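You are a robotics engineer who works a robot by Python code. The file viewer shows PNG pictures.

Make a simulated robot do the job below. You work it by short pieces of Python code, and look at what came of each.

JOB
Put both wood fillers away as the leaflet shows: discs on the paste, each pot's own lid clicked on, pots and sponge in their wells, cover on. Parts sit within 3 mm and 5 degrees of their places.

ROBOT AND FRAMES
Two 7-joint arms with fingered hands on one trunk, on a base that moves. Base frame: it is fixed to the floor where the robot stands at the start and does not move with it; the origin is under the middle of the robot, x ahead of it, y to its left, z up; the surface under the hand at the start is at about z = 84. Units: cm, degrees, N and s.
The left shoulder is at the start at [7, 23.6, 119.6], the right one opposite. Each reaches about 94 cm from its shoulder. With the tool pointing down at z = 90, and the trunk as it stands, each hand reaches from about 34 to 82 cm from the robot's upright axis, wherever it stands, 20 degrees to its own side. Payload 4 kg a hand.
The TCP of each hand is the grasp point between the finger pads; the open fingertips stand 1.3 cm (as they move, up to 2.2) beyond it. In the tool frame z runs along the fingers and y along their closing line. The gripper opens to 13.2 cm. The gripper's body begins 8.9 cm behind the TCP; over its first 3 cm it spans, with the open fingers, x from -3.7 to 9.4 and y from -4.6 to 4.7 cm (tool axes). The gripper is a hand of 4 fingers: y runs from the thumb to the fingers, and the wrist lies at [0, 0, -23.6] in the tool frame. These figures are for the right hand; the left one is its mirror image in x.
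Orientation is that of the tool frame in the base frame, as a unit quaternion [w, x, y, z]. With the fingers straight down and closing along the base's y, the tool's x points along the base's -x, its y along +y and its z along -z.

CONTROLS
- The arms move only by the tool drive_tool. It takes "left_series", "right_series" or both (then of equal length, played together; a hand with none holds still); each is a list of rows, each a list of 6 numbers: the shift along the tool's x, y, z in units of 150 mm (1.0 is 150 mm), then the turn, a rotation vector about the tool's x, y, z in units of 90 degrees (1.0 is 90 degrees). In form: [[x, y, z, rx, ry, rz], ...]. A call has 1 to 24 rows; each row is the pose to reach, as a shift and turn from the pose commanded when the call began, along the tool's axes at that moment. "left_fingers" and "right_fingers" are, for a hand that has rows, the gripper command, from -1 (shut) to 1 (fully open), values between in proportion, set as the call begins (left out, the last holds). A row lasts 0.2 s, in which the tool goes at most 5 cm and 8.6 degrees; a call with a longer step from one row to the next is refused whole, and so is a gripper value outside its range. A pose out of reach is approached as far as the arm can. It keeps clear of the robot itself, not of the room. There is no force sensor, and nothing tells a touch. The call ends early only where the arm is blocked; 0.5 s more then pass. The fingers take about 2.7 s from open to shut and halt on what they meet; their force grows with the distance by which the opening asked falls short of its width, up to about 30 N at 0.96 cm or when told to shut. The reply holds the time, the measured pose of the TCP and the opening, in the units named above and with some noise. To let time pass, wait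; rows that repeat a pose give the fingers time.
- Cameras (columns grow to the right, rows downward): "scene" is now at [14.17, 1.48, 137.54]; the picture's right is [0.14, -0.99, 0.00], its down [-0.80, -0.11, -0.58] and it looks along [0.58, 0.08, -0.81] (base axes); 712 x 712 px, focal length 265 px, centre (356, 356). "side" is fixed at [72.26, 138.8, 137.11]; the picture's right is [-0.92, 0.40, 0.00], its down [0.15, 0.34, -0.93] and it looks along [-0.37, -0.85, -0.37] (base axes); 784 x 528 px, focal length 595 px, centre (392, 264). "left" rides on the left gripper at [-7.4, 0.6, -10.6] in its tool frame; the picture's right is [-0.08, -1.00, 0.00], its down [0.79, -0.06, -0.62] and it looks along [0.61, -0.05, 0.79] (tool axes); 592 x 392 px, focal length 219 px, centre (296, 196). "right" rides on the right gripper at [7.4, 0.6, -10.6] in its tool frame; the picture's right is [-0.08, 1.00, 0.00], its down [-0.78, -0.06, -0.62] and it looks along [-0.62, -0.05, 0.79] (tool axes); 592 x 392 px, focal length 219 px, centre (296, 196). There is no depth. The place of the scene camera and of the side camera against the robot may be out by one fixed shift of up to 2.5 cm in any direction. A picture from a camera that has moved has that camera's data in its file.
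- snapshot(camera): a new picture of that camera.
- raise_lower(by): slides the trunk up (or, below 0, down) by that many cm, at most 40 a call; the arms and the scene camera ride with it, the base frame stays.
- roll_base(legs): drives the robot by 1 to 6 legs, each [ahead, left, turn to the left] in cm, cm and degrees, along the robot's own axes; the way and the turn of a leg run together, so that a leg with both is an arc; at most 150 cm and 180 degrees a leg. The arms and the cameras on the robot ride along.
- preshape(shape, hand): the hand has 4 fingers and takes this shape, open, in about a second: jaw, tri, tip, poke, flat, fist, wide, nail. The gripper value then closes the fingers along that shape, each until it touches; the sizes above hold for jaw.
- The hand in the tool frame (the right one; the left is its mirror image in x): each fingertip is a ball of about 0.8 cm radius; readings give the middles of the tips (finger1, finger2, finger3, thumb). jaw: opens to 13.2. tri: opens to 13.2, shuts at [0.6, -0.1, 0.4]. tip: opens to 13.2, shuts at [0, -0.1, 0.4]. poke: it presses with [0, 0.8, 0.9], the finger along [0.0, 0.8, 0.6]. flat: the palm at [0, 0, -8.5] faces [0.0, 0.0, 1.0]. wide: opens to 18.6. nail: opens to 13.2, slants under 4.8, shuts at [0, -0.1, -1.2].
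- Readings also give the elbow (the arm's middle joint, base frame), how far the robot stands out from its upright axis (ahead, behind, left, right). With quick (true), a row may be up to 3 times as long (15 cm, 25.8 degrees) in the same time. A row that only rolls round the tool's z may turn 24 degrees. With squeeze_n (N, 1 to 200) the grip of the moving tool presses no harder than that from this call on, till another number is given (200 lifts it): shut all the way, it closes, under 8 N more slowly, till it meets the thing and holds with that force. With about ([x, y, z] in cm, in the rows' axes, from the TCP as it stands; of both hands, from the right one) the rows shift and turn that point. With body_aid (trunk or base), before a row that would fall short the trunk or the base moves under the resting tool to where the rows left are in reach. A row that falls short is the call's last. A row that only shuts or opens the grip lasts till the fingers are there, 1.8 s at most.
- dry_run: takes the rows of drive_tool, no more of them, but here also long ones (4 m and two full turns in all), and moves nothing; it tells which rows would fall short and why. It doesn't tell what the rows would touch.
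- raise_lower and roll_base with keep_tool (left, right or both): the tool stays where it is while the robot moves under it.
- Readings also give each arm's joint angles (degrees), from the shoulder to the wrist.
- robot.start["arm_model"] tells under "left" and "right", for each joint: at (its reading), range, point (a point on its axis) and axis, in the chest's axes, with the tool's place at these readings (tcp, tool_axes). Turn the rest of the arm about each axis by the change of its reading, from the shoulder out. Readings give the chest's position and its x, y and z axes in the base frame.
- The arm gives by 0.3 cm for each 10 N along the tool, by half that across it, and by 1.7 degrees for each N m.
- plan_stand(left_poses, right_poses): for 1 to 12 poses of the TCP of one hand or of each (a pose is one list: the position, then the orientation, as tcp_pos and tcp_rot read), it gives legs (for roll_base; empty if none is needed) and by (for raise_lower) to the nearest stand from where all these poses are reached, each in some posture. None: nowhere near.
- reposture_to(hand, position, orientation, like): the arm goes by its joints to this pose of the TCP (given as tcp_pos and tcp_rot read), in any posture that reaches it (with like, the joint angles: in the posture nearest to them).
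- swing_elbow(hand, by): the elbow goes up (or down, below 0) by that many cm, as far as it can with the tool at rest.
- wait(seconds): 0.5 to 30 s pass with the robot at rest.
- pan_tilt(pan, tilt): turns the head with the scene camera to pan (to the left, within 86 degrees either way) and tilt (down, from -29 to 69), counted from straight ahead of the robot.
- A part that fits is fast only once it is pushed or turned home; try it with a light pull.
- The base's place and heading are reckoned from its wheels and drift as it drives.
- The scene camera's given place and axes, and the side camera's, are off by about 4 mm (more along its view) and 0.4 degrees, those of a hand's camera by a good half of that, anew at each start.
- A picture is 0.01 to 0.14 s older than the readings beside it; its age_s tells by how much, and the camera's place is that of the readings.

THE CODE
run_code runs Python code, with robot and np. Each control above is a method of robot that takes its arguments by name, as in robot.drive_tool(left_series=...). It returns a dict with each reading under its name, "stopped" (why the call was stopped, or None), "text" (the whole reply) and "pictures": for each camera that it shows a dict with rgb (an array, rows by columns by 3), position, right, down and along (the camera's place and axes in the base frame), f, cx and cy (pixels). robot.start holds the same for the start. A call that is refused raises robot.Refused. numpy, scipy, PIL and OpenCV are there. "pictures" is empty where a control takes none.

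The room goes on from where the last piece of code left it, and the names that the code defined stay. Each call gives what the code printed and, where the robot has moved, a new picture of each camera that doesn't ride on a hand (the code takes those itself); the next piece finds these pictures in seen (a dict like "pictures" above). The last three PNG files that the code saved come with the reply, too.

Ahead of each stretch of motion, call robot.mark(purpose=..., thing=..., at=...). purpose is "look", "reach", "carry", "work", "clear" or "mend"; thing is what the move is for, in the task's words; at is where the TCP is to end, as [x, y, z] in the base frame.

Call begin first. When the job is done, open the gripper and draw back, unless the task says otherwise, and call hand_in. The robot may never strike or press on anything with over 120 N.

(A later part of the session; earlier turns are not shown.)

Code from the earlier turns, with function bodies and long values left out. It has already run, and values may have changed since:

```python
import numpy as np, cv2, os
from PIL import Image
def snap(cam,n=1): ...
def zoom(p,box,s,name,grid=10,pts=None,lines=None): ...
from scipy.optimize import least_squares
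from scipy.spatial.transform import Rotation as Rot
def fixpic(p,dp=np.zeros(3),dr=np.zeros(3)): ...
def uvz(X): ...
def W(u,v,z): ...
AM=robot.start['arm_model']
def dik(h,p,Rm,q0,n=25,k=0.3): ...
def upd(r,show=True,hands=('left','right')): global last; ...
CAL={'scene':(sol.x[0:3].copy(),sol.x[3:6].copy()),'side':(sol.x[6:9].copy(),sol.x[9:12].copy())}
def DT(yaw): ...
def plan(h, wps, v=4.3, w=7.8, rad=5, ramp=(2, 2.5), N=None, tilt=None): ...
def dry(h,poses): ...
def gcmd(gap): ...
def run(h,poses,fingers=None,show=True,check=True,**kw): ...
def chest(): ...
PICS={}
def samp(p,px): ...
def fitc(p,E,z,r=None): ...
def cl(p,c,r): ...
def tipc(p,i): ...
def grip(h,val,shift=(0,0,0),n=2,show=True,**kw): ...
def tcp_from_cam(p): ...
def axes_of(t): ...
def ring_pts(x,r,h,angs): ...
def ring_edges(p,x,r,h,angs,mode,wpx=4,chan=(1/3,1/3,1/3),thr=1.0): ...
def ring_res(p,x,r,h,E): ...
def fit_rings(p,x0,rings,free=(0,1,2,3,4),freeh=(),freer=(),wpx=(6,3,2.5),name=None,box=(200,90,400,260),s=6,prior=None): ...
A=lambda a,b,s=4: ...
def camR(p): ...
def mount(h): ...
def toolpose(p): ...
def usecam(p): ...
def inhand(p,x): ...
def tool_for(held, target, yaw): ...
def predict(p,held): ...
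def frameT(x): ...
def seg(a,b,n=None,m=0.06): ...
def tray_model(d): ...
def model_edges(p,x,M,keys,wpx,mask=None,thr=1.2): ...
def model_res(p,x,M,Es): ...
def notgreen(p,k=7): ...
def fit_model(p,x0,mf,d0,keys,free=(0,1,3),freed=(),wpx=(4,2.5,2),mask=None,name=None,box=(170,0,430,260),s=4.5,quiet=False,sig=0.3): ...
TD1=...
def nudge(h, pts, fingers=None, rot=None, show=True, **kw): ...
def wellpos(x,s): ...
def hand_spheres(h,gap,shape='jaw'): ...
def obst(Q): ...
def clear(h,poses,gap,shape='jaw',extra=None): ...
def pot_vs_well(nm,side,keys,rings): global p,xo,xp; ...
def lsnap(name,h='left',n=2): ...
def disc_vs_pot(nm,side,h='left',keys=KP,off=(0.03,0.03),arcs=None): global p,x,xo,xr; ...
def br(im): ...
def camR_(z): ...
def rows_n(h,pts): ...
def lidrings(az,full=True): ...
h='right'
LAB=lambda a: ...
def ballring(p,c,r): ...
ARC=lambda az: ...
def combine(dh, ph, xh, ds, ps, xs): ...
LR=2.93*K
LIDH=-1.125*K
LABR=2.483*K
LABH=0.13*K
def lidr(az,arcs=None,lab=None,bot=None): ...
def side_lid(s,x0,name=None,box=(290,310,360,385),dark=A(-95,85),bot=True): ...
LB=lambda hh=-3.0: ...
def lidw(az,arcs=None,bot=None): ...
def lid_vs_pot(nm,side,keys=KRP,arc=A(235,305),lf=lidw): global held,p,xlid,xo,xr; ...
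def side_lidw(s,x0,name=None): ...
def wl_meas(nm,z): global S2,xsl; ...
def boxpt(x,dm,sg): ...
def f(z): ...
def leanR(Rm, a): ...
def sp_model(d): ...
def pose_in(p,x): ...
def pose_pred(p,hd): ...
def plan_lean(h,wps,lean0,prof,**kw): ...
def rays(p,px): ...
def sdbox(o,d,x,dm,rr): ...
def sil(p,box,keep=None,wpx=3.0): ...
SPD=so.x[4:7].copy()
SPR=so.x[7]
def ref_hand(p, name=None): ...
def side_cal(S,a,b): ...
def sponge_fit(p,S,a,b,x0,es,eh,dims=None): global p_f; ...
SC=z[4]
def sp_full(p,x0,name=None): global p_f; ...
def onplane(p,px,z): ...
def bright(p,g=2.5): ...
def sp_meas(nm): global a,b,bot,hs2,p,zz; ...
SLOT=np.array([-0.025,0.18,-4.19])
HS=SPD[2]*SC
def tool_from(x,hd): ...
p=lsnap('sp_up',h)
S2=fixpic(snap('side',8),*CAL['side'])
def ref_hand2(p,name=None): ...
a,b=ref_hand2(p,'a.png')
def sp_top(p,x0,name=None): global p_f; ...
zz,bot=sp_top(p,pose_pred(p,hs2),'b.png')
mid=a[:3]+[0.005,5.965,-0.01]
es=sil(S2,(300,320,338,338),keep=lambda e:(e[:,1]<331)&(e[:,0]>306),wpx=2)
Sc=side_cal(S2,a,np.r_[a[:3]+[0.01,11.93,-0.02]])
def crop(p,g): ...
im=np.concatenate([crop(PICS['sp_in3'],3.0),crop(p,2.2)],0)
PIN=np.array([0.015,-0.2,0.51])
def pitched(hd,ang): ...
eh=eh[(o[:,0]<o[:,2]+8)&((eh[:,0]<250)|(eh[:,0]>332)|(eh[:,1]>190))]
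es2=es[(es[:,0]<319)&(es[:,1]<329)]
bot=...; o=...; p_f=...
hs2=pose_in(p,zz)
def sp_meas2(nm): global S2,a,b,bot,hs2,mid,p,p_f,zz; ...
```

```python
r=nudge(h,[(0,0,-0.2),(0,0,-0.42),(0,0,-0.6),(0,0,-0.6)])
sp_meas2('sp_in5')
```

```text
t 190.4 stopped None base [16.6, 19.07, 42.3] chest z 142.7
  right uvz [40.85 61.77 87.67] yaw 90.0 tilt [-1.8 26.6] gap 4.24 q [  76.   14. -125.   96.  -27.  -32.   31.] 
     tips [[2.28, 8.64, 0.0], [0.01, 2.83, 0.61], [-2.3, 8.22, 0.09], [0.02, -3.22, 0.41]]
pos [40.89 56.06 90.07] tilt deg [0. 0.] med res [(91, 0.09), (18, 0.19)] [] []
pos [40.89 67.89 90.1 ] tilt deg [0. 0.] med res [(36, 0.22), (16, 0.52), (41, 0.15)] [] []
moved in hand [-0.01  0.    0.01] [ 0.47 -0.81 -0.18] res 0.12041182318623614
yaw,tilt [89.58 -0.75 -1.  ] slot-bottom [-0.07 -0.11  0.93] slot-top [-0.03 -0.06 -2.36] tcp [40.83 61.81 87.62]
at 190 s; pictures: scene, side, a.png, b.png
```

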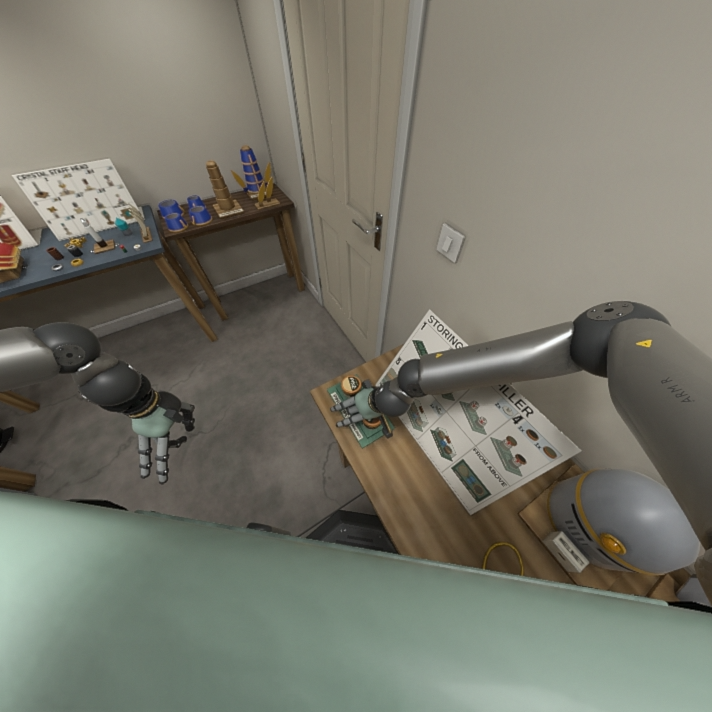

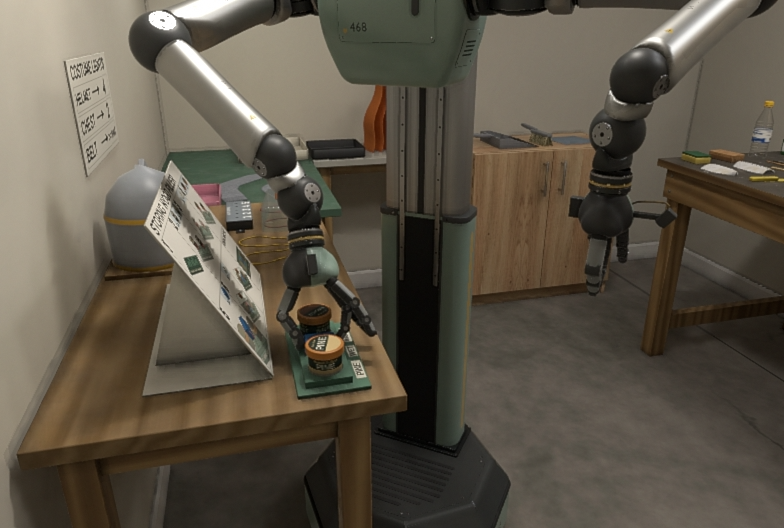

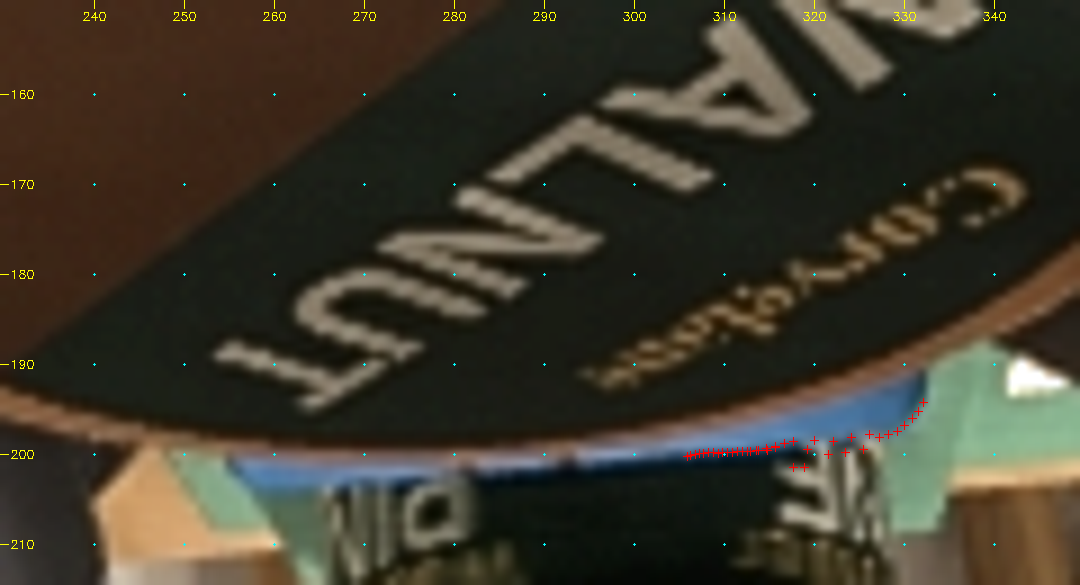

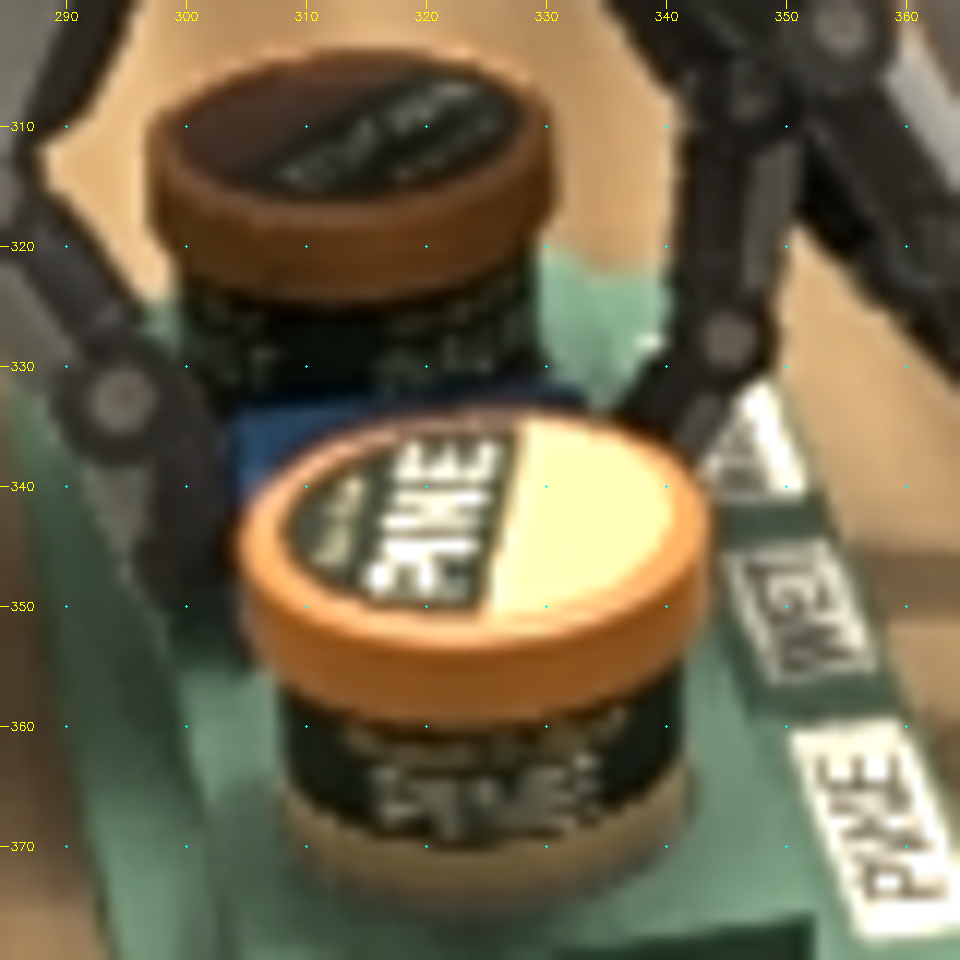

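```python
r=nudge(h,[(0.03,-0.05,-0.15),(0.03,-0.05,-0.27),(0.03,-0.05,-0.27)])
S3=fixpic(snap('side',6),*CAL['side'])
robot.mark(purpose='clear',thing='sponge',at=list(W(40,58,97)))
r=grip(h,gcmd(6.3),(0,0,0),n=5)
S4=fixpic(snap('side',6),*CAL['side'])
p=lsnap('sp_rel',h)
def cs(s): return np.array(Image.fromarray(bright(s,1.6)['rgb']).crop((290,305,350,365)).resize((600,600),Image.BICUBIC))
im=np.concatenate([cs(S2),cs(S3),cs(S4)],1); im[::50,::5]=(255,255,0); Image.fromarray(im).save('a.png')
```

```text
t 191.1 stopped None base [16.6, 19.07, 42.3] chest z 142.7
  right uvz [40.86 61.77 87.63] yaw 89.8 tilt [-1.48 26.78] gap 4.28 q [  76.   14. -125.   96.  -27.  -33.   31.] 
     tips [[2.28, 8.64, 0.0], [0.01, 2.83, 0.61], [-2.3, 8.22, 0.09], [-0.07, -3.26, 0.32]]
t 193.6 stopped None base [16.6, 19.07, 42.3] chest z 142.69
  right uvz [40.85 61.7  87.22] yaw 90.0 tilt [-1.79 26.46] gap 6.38 q [  75.   14. -125.   95.  -26.  -32.   30.] 
     tips [[2.35, 10.19, -1.12], [-0.01, 3.9, 0.57], [-2.37, 10.12, -0.95], [-0.02, -4.18, 0.33]]
at 194 s; pictures: scene, side, a.png
```

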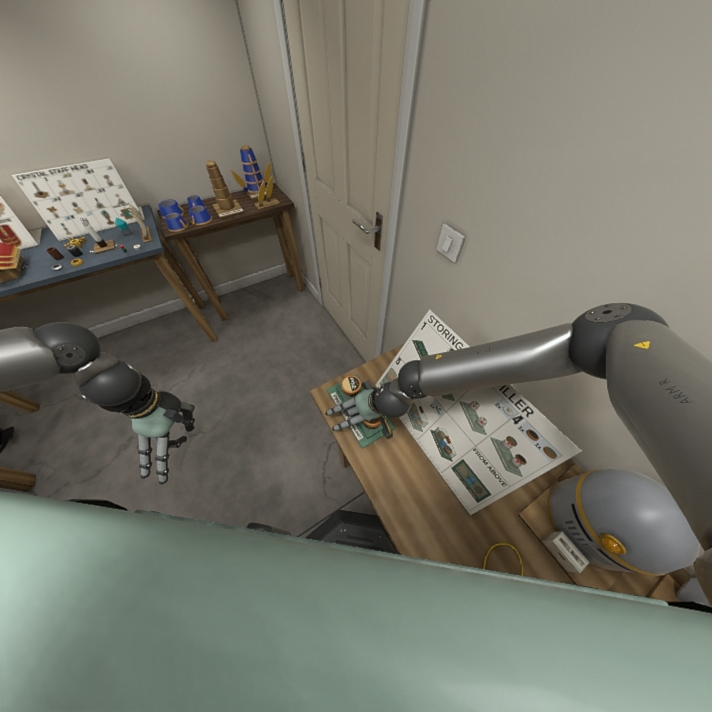

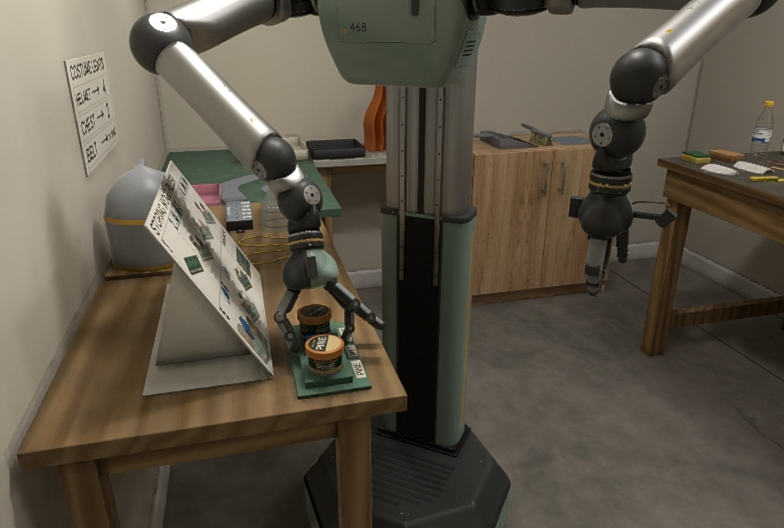

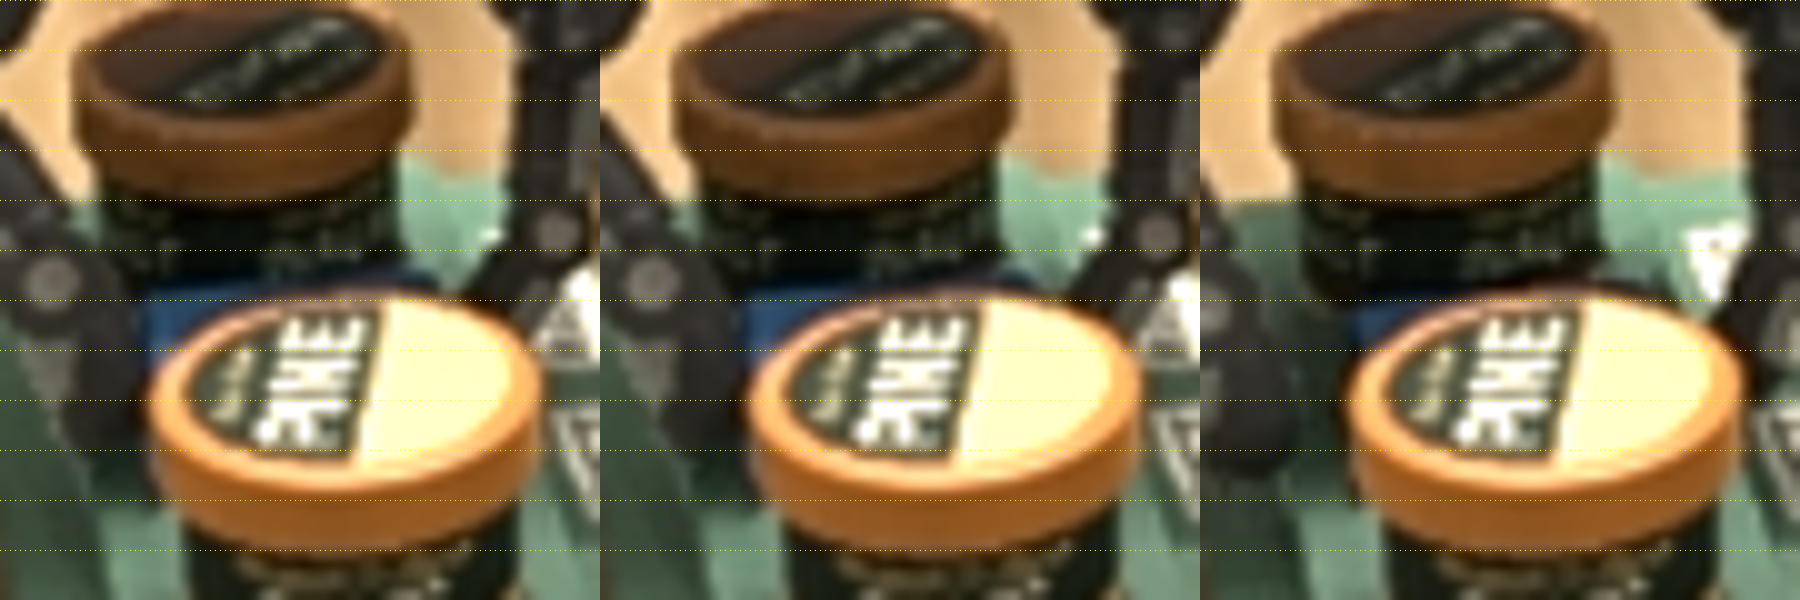

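```python
def R2q(Rm):
    q=Rot.from_matrix(Rm).as_quat(); return [q[3],q[0],q[1],q[2]]
poses=[list(W(*x[:3]))+R2q(DT(x[3])) for x in [(40.6,-15.8,91.7,82),(40.6,-15.8,99,82),(42,22,100,88),(40.8,61.9,100,90),(40.8,61.9,92.5,90)]]
ps=robot.plan_stand(right_poses=[[float(v) for v in x] for x in poses]); print(ps['text'][:600])
print(AM['right']['range'])
```

```text
legs: [[-7.5, 15.0, 0.0]]
by: 0.0
[[-66.0, 170.0], [-23.0, 147.0], [-147.0, 147.0], [2.0, 144.0], [-84.0, 84.0], [-115.0, 115.0], [-172.0, 172.0]]
at 194 s; pictures: scene, side
```

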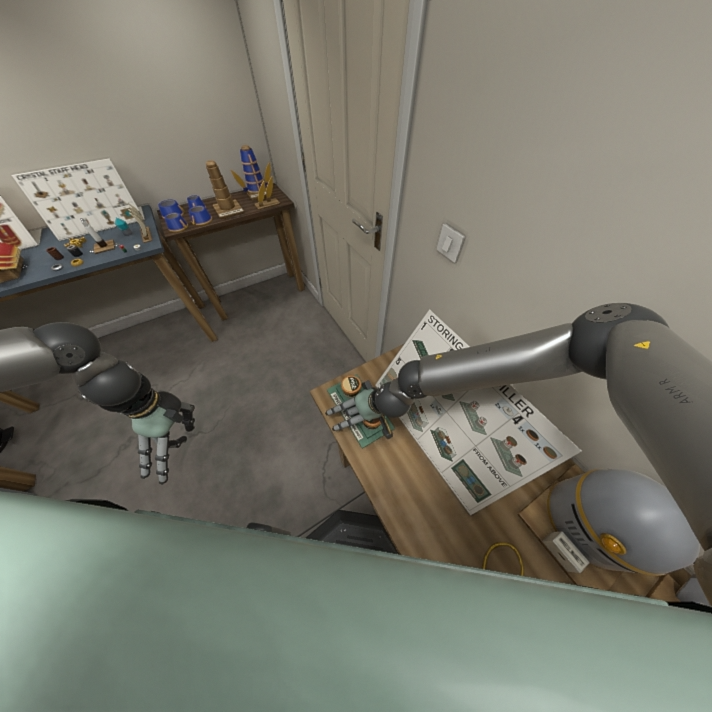

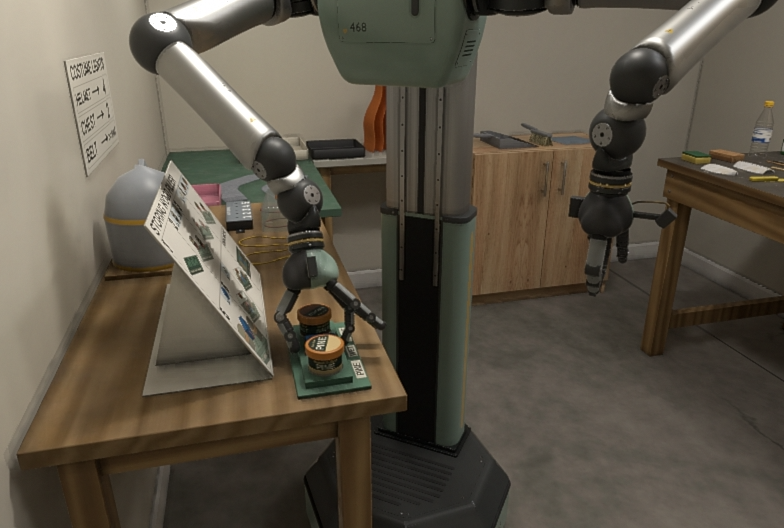

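```python
C0,RC0=chest(); bx=last['robot x, y, heading']; B0=np.array([bx[0],bx[1],0]); print(uvz(B0),uvz(C0))
def stand(du,dv,dh):
    Rz=Rot.from_rotvec([0,0,np.radians(dh)]).as_matrix(); return B0+W(du,dv,0)+Rz@(C0-B0),Rz@RC0
def path_margin(Cs,RCs,wp,q0):
    q=q0.copy(); out=[]; errs=[]; el=[]
    for i,(u_,v_,z_,y_) in enumerate(wp):
        q,err,mg,P_=dik(h,RCs.T@(W(u_,v_,z_)-Cs),RCs.T@DT(y_),q,n=25 if i==0 else 9,k=0.15); out.append((mg.min(),mg.argmin())); errs.append(err); el.append(uvz(Cs+RCs@P_[3]))
    i=int(np.argmin([o[0] for o in out])); return round(out[i][0]),int(out[i][1]),i,round(max(errs),1),np.max(el,0)[0].round(),q.round()
way=[(40.8,61.9,92.3,90)]+[(40.8,v_,99.5,90-8*(61.9-v_)/77.7) for v_ in np.linspace(61.9,-15.8,12)]+[(40.6,-15.8,91.5,82)]
way=way+way[::-1][1:]
q0=np.array([84,-1,-120,75,-55,-3,42.])
for du in (0,-6,-12,-18):
    for dh in (0,-12,-24,-36):
        print(du,dh,path_margin(*stand(du,0,dh),way,q0))
```

```text
[13.56 21.34  0.  ] [ 13.99  21.86 142.69]
0 0 (1, 3, 6, np.float64(22.6), np.float64(70.0), array([  80.,   -1., -113.,   75.,  -65.,   -3.,   38.]))
0 -12 (1, 3, 7, np.float64(19.5), np.float64(68.0), array([  74.,  -17., -108.,   56.,  -71.,   -5.,   24.]))
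0 -24 (1, 1, 0, np.float64(14.2), np.float64(65.0), array([ 61., -22., -86.,  35., -78., -29.,  -1.]))
0 -36 (1, 1, 0, np.float64(134.7), np.float64(50.0), array([ -37.,  -22.,  146.,  143.,  -83.,  107., -171.]))
-6 0 (1, 3, 6, np.float64(14.9), np.float64(65.0), array([  81.,    4., -113.,   72.,  -65.,   -2.,   31.]))
-6 -12 (1, 3, 7, np.float64(10.9), np.float64(63.0), array([  77.,  -14., -111.,   53.,  -69.,   -0.,   18.]))
-6 -24 (1, 1, 0, np.float64(114.0), np.float64(49.0), array([  83.,  -22.,  146.,  143.,  -82.,  -45., -171.]))
-6 -36 (1, 1, 0, np.float64(35.3), np.float64(41.0), array([ 30., -22., -46.,  44., -14., -90., -95.]))
-12 0 (1, 3, 7, np.float64(6.3), np.float64(59.0), array([  80.,    8., -112.,   68.,  -65.,   -0.,   23.]))
-12 -12 (1, 3, 8, np.float64(2.1), np.float64(57.0), array([  77.,  -12., -112.,   46.,  -67.,    4.,   10.]))
-12 -24 (1, 1, 0, np.float64(15.5), np.float64(54.0), array([  76.,  -22., -126.,   29.,  -63.,   17.,    6.]))
-12 -36 (1, 1, 0, np.float64(26.1), np.float64(34.0), array([ 40., -22., -38.,  33., -19., -84., -95.]))
-18 0 (4, 3, 18, np.float64(0.0), np.float64(53.0), array([  80.,   10., -112.,   60.,  -65.,    3.,   13.]))
-18 -12 (8, 3, 17, np.float64(0.0), np.float64(51.0), array([  76.,  -14., -115.,   31.,  -67.,   11.,   -1.]))
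-18 -24 (1, 1, 0, np.float64(16.8), np.float64(48.0), array([  78.,  -22., -146.,   25.,  -50.,   37.,   15.]))
-18 -36 (1, 1, 0, np.float64(33.5), np.float64(44.0), array([  77.,  -22., -146.,   26.,  -51.,   33.,   12.]))
at 194 s; pictures: none, as the robot has not moved
```

```python
Sx=fixpic(snap('side',2),*CAL['side'])
for nm,px,z_ in (('bench leg foot',(652,352),0),('cabinet foot L',(475,303),0),('cabinet foot R',(590,292),0),('table leg',(360,528),60)):
    print(nm,onplane(Sx,px,z_))
for z_ in (74,84,90): print('bench corner',z_,onplane(Sx,(659,159),z_),onplane(Sx,(784,195),z_))
print({k:v for k,v in last.items() if 'stand' in k or 'out' in k})
def way_of(bulge):
    vs=np.linspace(61.9,-15.8,12)
    w_=[(40.8,61.9,92.3,90)]+[(40.8+bulge*np.sin(np.pi*k/11),v_,99.5,90-8*(61.9-v_)/77.7) for k,v_ in enumerate(vs)]+[(40.6,-15.8,91.5,82)]
    return w_+w_[::-1][1:]
for du,dv,dh in ((-18,0,-6),(-18,4,-10),(-18,8,-14),(-18,8,-20),(-22,0,-4),(-22,4,-8),(-22,8,-14),(-14,6,-14),(-14,10,-20),(-14,14,-26)):
    print(du,dv,dh,path_margin(*stand(du,dv,dh),way_of(4),q0))
```

```text
bench leg foot [-117.79  -44.74    0.  ]
cabinet foot L [ -61.14 -110.99    0.  ]
cabinet foot R [-125.99 -107.56    0.  ]
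table leg [37.25 75.74 60.  ]
bench corner 74 [-144.34  -93.72   74.  ] [-148.19  -26.6    74.  ]
bench corner 84 [-112.63  -54.46   84.  ] [-115.85    1.73   84.  ]
bench corner 90 [-93.6 -30.9  90. ] [-96.44  18.73  90.  ]
{"right joints allow a turn about the tool's z of": [270.0, -220.0], 'stands out': [52.5, 28.8, 65.6, 36.6]}
-18 0 -6 (8, 4, 19, np.float64(0.0), np.float64(52.0), array([  79.,   -1., -113.,   49.,  -66.,    6.,    8.]))
-18 4 -10 (9, 4, 19, np.float64(0.0), np.float64(51.0), array([  80.,    1., -113.,   57.,  -65.,    3.,   10.]))
-18 8 -14 (9, 4, 19, np.float64(0.0), np.float64(51.0), array([  80.,    3., -113.,   64.,  -65.,    1.,   11.]))
-18 8 -20 (11, 4, 18, np.float64(0.0), np.float64(49.0), array([  79.,   -7., -113.,   54.,  -66.,    3.,    5.]))
-22 0 -4 (9, 4, 19, np.float64(0.0), np.float64(49.0), array([  79.,    3., -113.,   44.,  -66.,    8.,    3.]))
-22 4 -8 (9, 4, 19, np.float64(0.0), np.float64(48.0), array([  79.,    5., -112.,   53.,  -65.,    5.,    5.]))
-22 8 -14 (9, 4, 19, np.float64(0.0), np.float64(47.0), array([  80.,    3., -112.,   57.,  -65.,    4.,    4.]))
-14 6 -14 (8, 3, 18, np.float64(0.0), np.float64(54.0), array([  80.,   -2., -113.,   64.,  -65.,    0.,   15.]))
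-14 10 -20 (9, 4, 19, np.float64(0.0), np.float64(53.0), array([  80.,   -4., -113.,   68.,  -66.,   -1.,   14.]))
-14 14 -26 (10, 4, 19, np.float64(0.0), np.float64(51.0), array([  80.,   -5., -113.,   71.,  -66.,   -3.,   12.]))
at 194 s; pictures: none, as the robot has not moved
```

```python
usecam(p)
pl=plan_lean(h,[(40.9,61.6,92,90),(41.5,60,98.5,90)],27.5,([0,0.3,1],[27.5,27,0]),v=2.6,rad=3,ramp=(2,2),N=9)
print(len(pl),max(np.degrees(Rot.from_matrix(a_[1].T@b_[1]).magnitude()) for a_,b_ in zip(pl[:-1],pl[1:]))); clear(h,pl,6.4,'tip')
robot.mark(purpose='clear',thing='sponge',at=list(pl[-1][0]))
r=run(h,pl)
p=lsnap('sp_done',h)
zoom(p,(190,0,400,230),5,'a.png')
S4=fixpic(snap('side',6),*CAL['side']); zoom(bright(S4,1.4),(280,295,380,400),10,'b.png')
```

```text
9 4.289088340875716
{'leaflet': (3.2, 0, 4), 'prop': (12.9, 8, 6), 'wall': (15.4, 2, 21), 'helmet': (28.3, 1, 21), 'plate': (38.4, 2, 21)} min joint margin 15
t 196.0 stopped None base [16.6, 19.07, 42.3] chest z 142.58
  right uvz [41.65 60.1  98.49] yaw 90.3 tilt [-0.25  0.06] gap 6.32 q [  90.    4. -113.   89.  -67.   -0.   46.] 
     tips [[2.35, 10.19, -1.12], [0.01, 4.01, 0.53], [-2.29, 10.24, -1.21], [0.04, -4.11, 0.4]]
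at 196 s; pictures: scene, side, a.png, b.png
```

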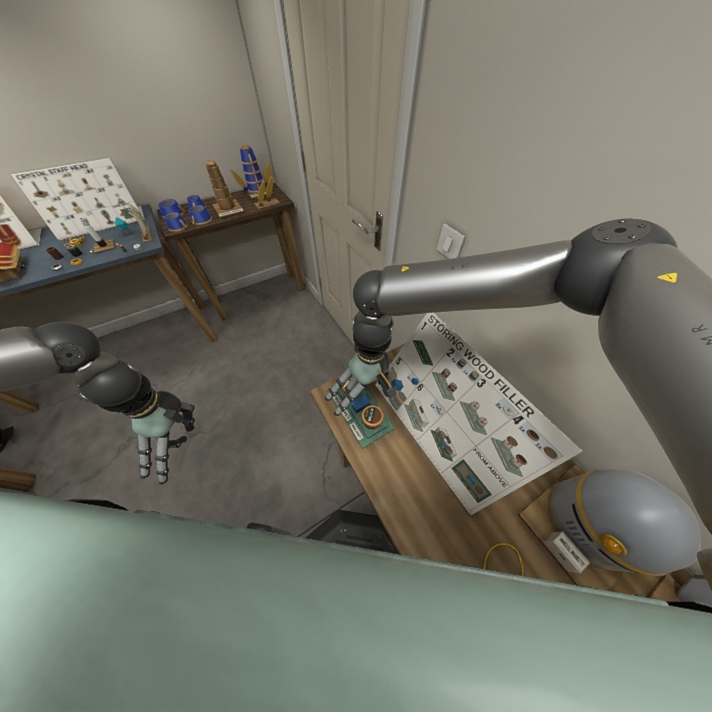

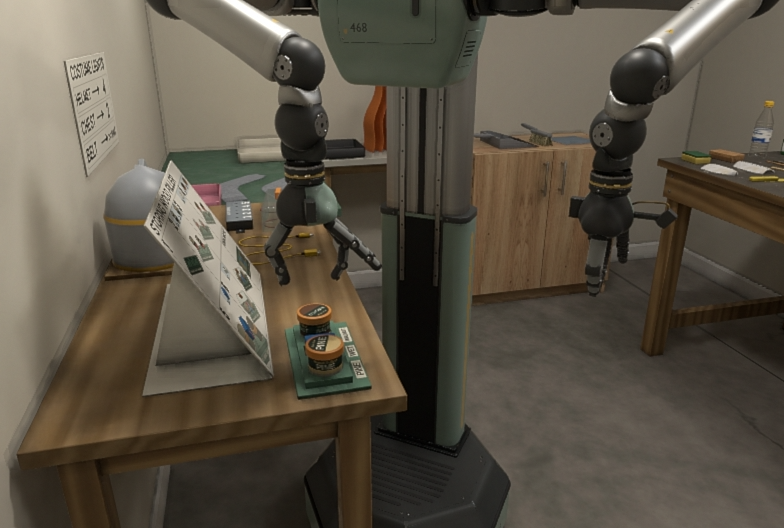

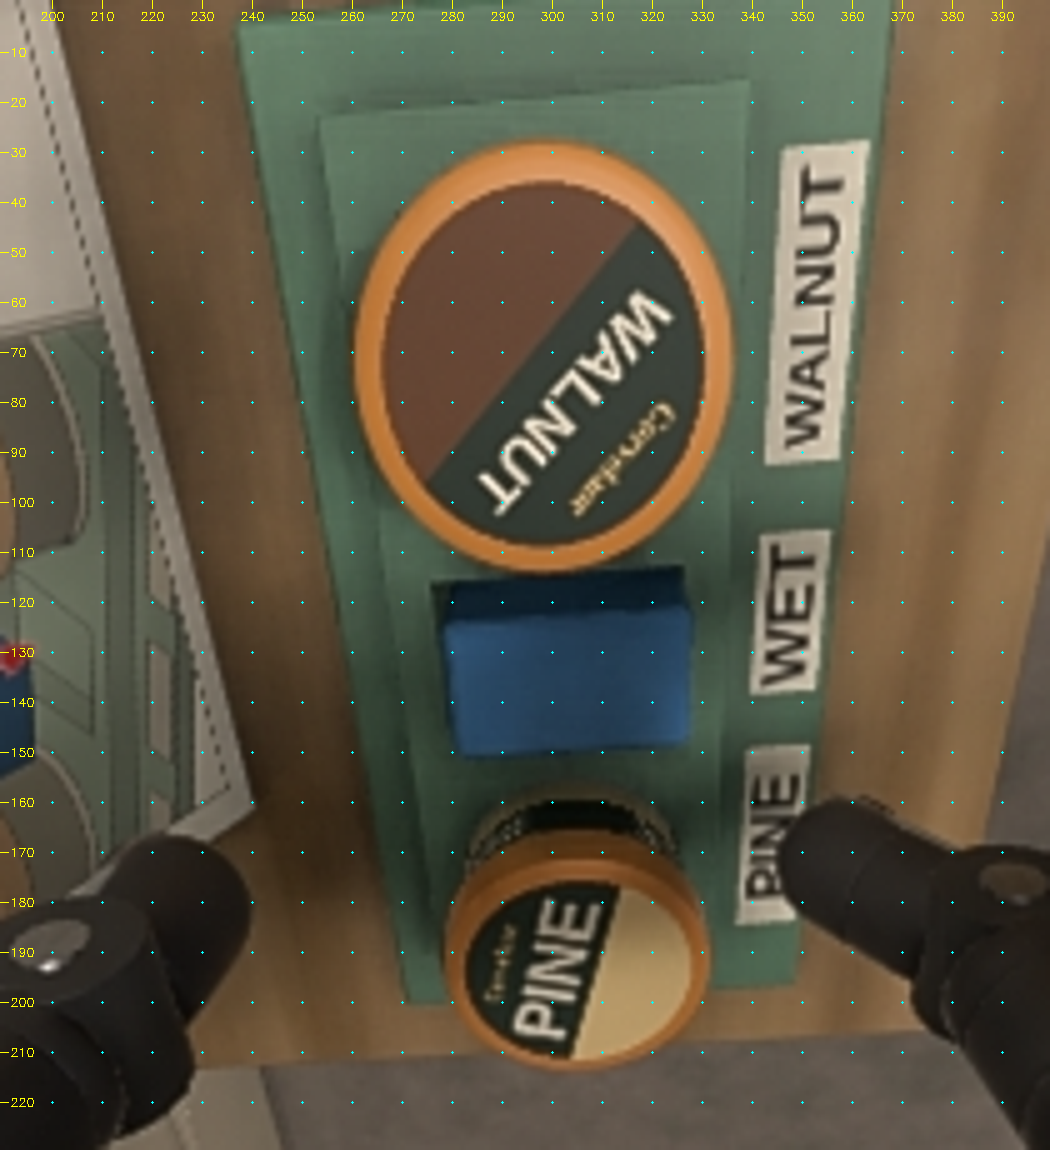

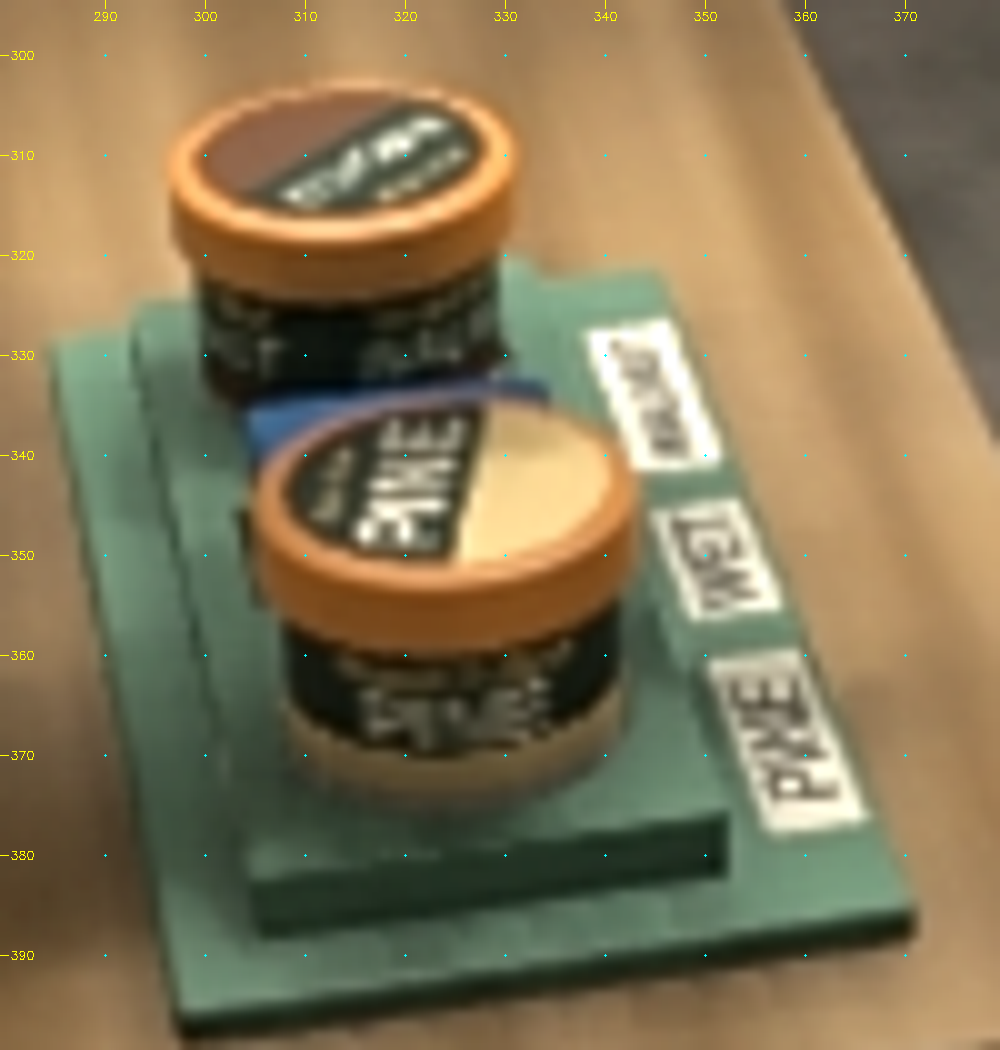

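```python
a,b=ref_hand(p); mid=(a[:3]+b[:3])/2
xo3,_=fit_model(p,np.r_[mid+SLOT,np.radians(-0.3),0,0],tray_model,TD1*1.021,['B-v','B+u','B-u','P+u','P-u','P+v'],free=(0,1,2,3),mask=notgreen(p,3)&False,wpx=(3,2),name='a.png',box=(190,0,400,230),s=5)
eh=sil(p,(270,112,335,155)); eh=eh[eh[:,1]>124]
def ff(z):
    global p_f; p_f=p['f']
    return np.r_[sdbox(p['position'],rays(p,eh),z,SPD*SC,SPR*SC),z[4:]/np.radians(3)*0.3]
so=least_squares(ff,np.r_[mid+SLOT+[0,0,2.0],np.radians(89.7),0,0],loss='cauchy',f_scale=0.3); zz=so.x
print('sponge top - slot',zz[:3]-mid-SLOT,zz[:3]-xo3[:3],np.degrees(zz[3:]),'lids-tray',a[:3]-xo3[:3],b[:3]-xo3[:3])
```

```text
pos [40.88 56.04 89.83] tilt deg [0. 0.] med res [(61, 0.05)] [] []
pos [40.89 67.98 89.79] tilt deg [0. 0.] med res [(91, 0.2), (91, 0.19)] [] []
pose [40.91 62.17 85.48] yaw,tilt [-0.45  0.    0.  ] dims  {'B-v': (20, 0.01, 0.14), 'B+u': (50, -0.49, 0.49), 'B-u': (48, 0.46, 0.86), 'P+u': (50, 0.31, 0.31), 'P-u': (50, -0.16, 0.31), 'P+v': (24, 0.44, 0.92)}
sponge top - slot [-0.18  0.07  1.66] [-0.24  0.09  1.8 ] [90.    0.3  -3.65] lids-tray [-0.04 -6.12  4.35] [-0.03  5.81  4.31]
at 196 s; pictures: a.png
```

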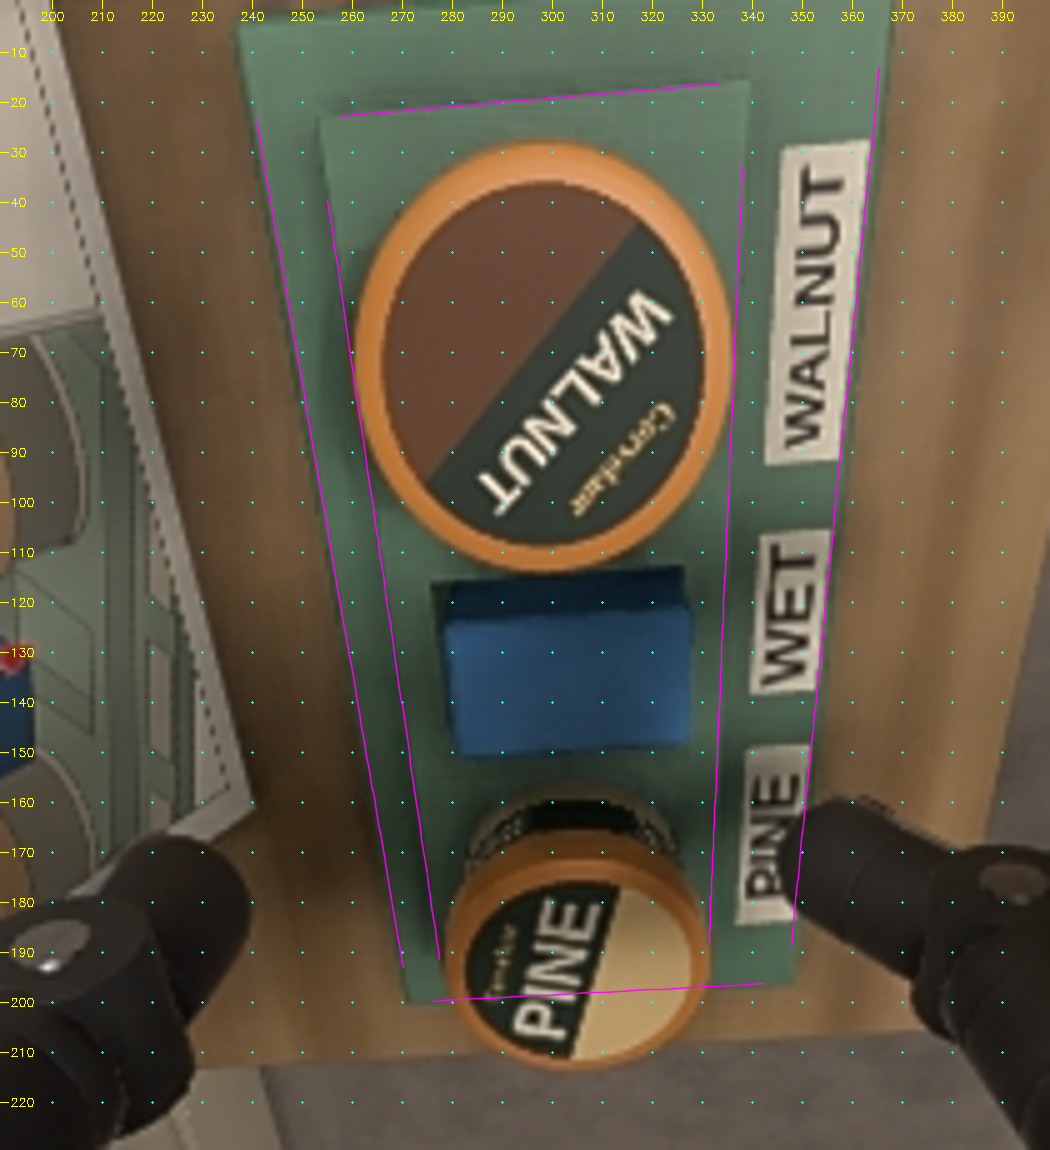

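```python
S_before=S4; PICS['tray_done']=p
robot.mark(purpose='reach',thing='cover',at=list(W(40.6,-15.8,91.7)))
r=upd(robot.roll_base(legs=[[-8.8,16.8,-14.0]]))
bx=last['robot x, y, heading']; print(uvz(np.array([bx[0],bx[1],0])),bx[2]+8.6)
sc=fixpic(snap('scene',4),*CAL['scene']); Image.fromarray(sc['rgb']).resize((1068,1068),Image.BICUBIC).save('a.png')
S5=fixpic(snap('side',6),*CAL['side']); zoom(bright(S5,1.3),(215,170,335,270),9,'b.png')
```

```text
t 197.7 stopped None base [-0.23, 27.49, 28.6] chest z 142.49
  left uvz [-6.61 80.76 97.67] yaw 122.8 tilt [-0.3  -0.11] gap 0.98 q [  80.   91. -110.  124.  -65.  -16.  -65.] 
     tips [[-2.31, 10.1, -0.99], [0.07, 1.35, 0.6], [2.3, 10.23, -1.21], [-0.04, -1.5, 0.25]]
  right uvz [32.4  58.02 98.46] yaw 76.4 tilt [-0.23  0.25] gap 6.32 q [  90.    4. -113.   89.  -67.   -0.   46.] 
     tips [[2.35, 10.19, -1.12], [0.01, 4.01, 0.53], [-2.29, 10.24, -1.21], [0.04, -4.11, 0.4]]
[-4.34 27.15  0.  ] 37.2
at 198 s; pictures: scene, side, a.png, b.png
```

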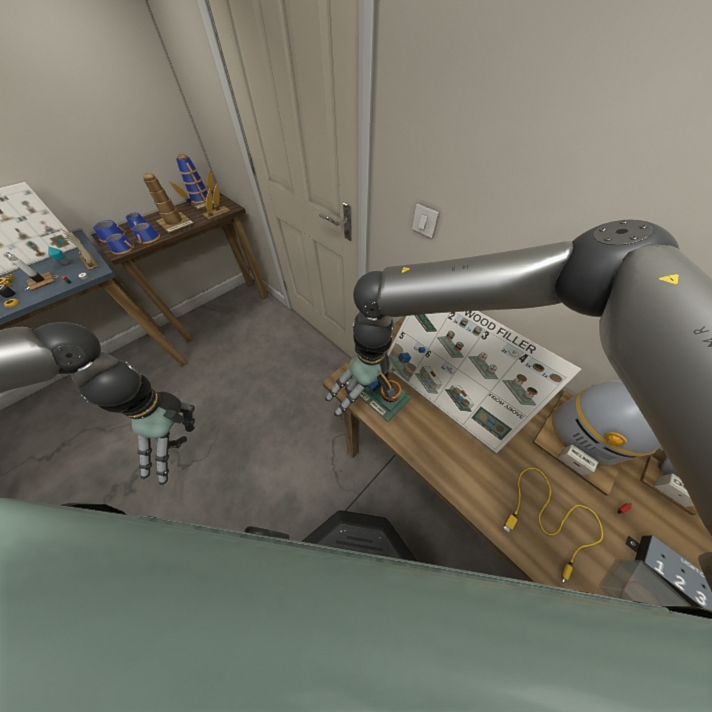

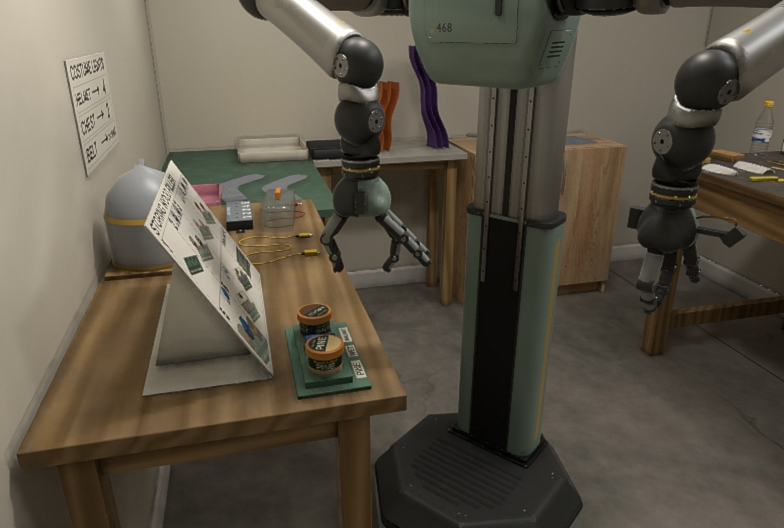

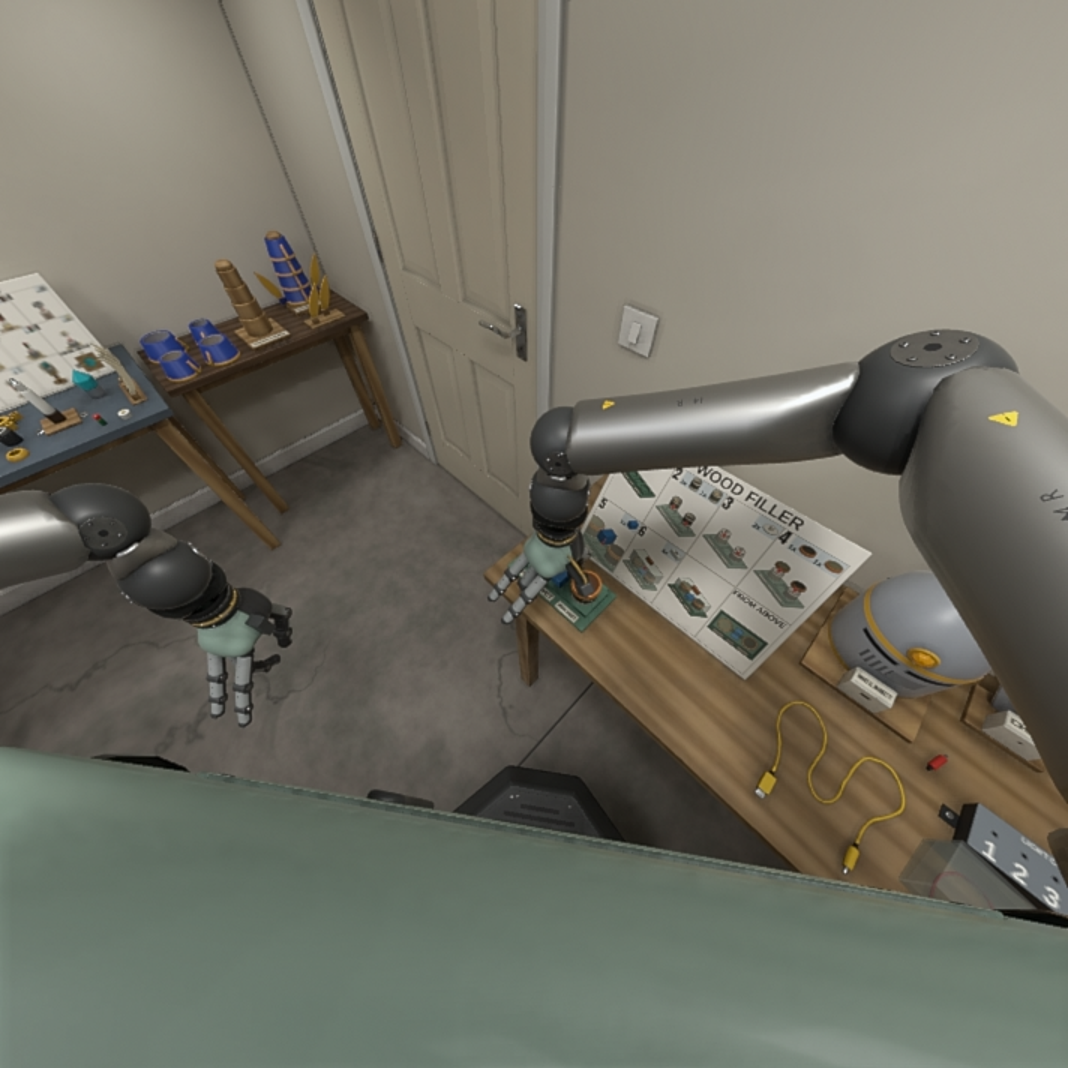

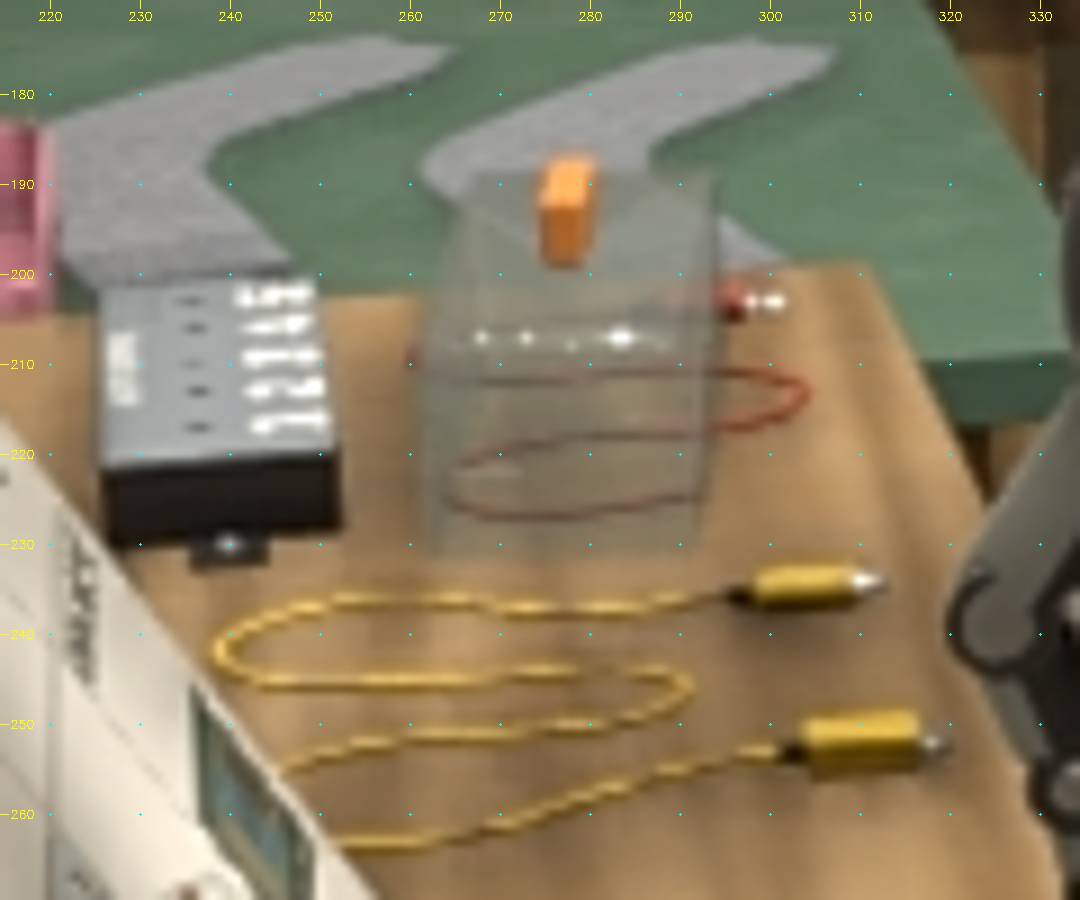

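```python
p=lsnap('st3',h)
a3,_=fit_rings(p,np.r_[40.88,56.04,89.85,0,0],[dict(r=LABR,h=LABH,a=A(0,360),m='rise',chan=(1,0,-0.3))],free=(0,1,2),wpx=(12,8,4,2),name='a.png',box=(60,20,330,260),s=4)
b3,_=fit_rings(p,np.r_[a3[:3]+[0.01,11.94,0],0,0],[lidr(250)[2]],free=(0,1,2),wpx=(6,4,2))
pl=plan(h,[(39,40,99.5,80),(43,15,99.5,82),(40.8,-13,99.5,82),(40.6,-15.8,96.2,82)],v=4.6,rad=7,ramp=(2.5,3.5))
print(len(pl),dry(h,pl)); clear(h,pl,5.0)
```

```text
pos [40.72 56.41 89.72] tilt deg [0. 0.] med res [(91, 0.06)] [] []
pos [40.86 68.61 89.41] tilt deg [0. 0.] med res [(91, 0.12)] [] []
20 every row is in reach
{'leaflet': (9.3, 8, 4), 'prop': (14.3, 6, 6), 'wall': (27.4, 5, 23), 'helmet': (14.9, 11, 6), 'plate': (23.5, 14, 6)} min joint margin 11
at 198 s; pictures: scene, side, a.png
```

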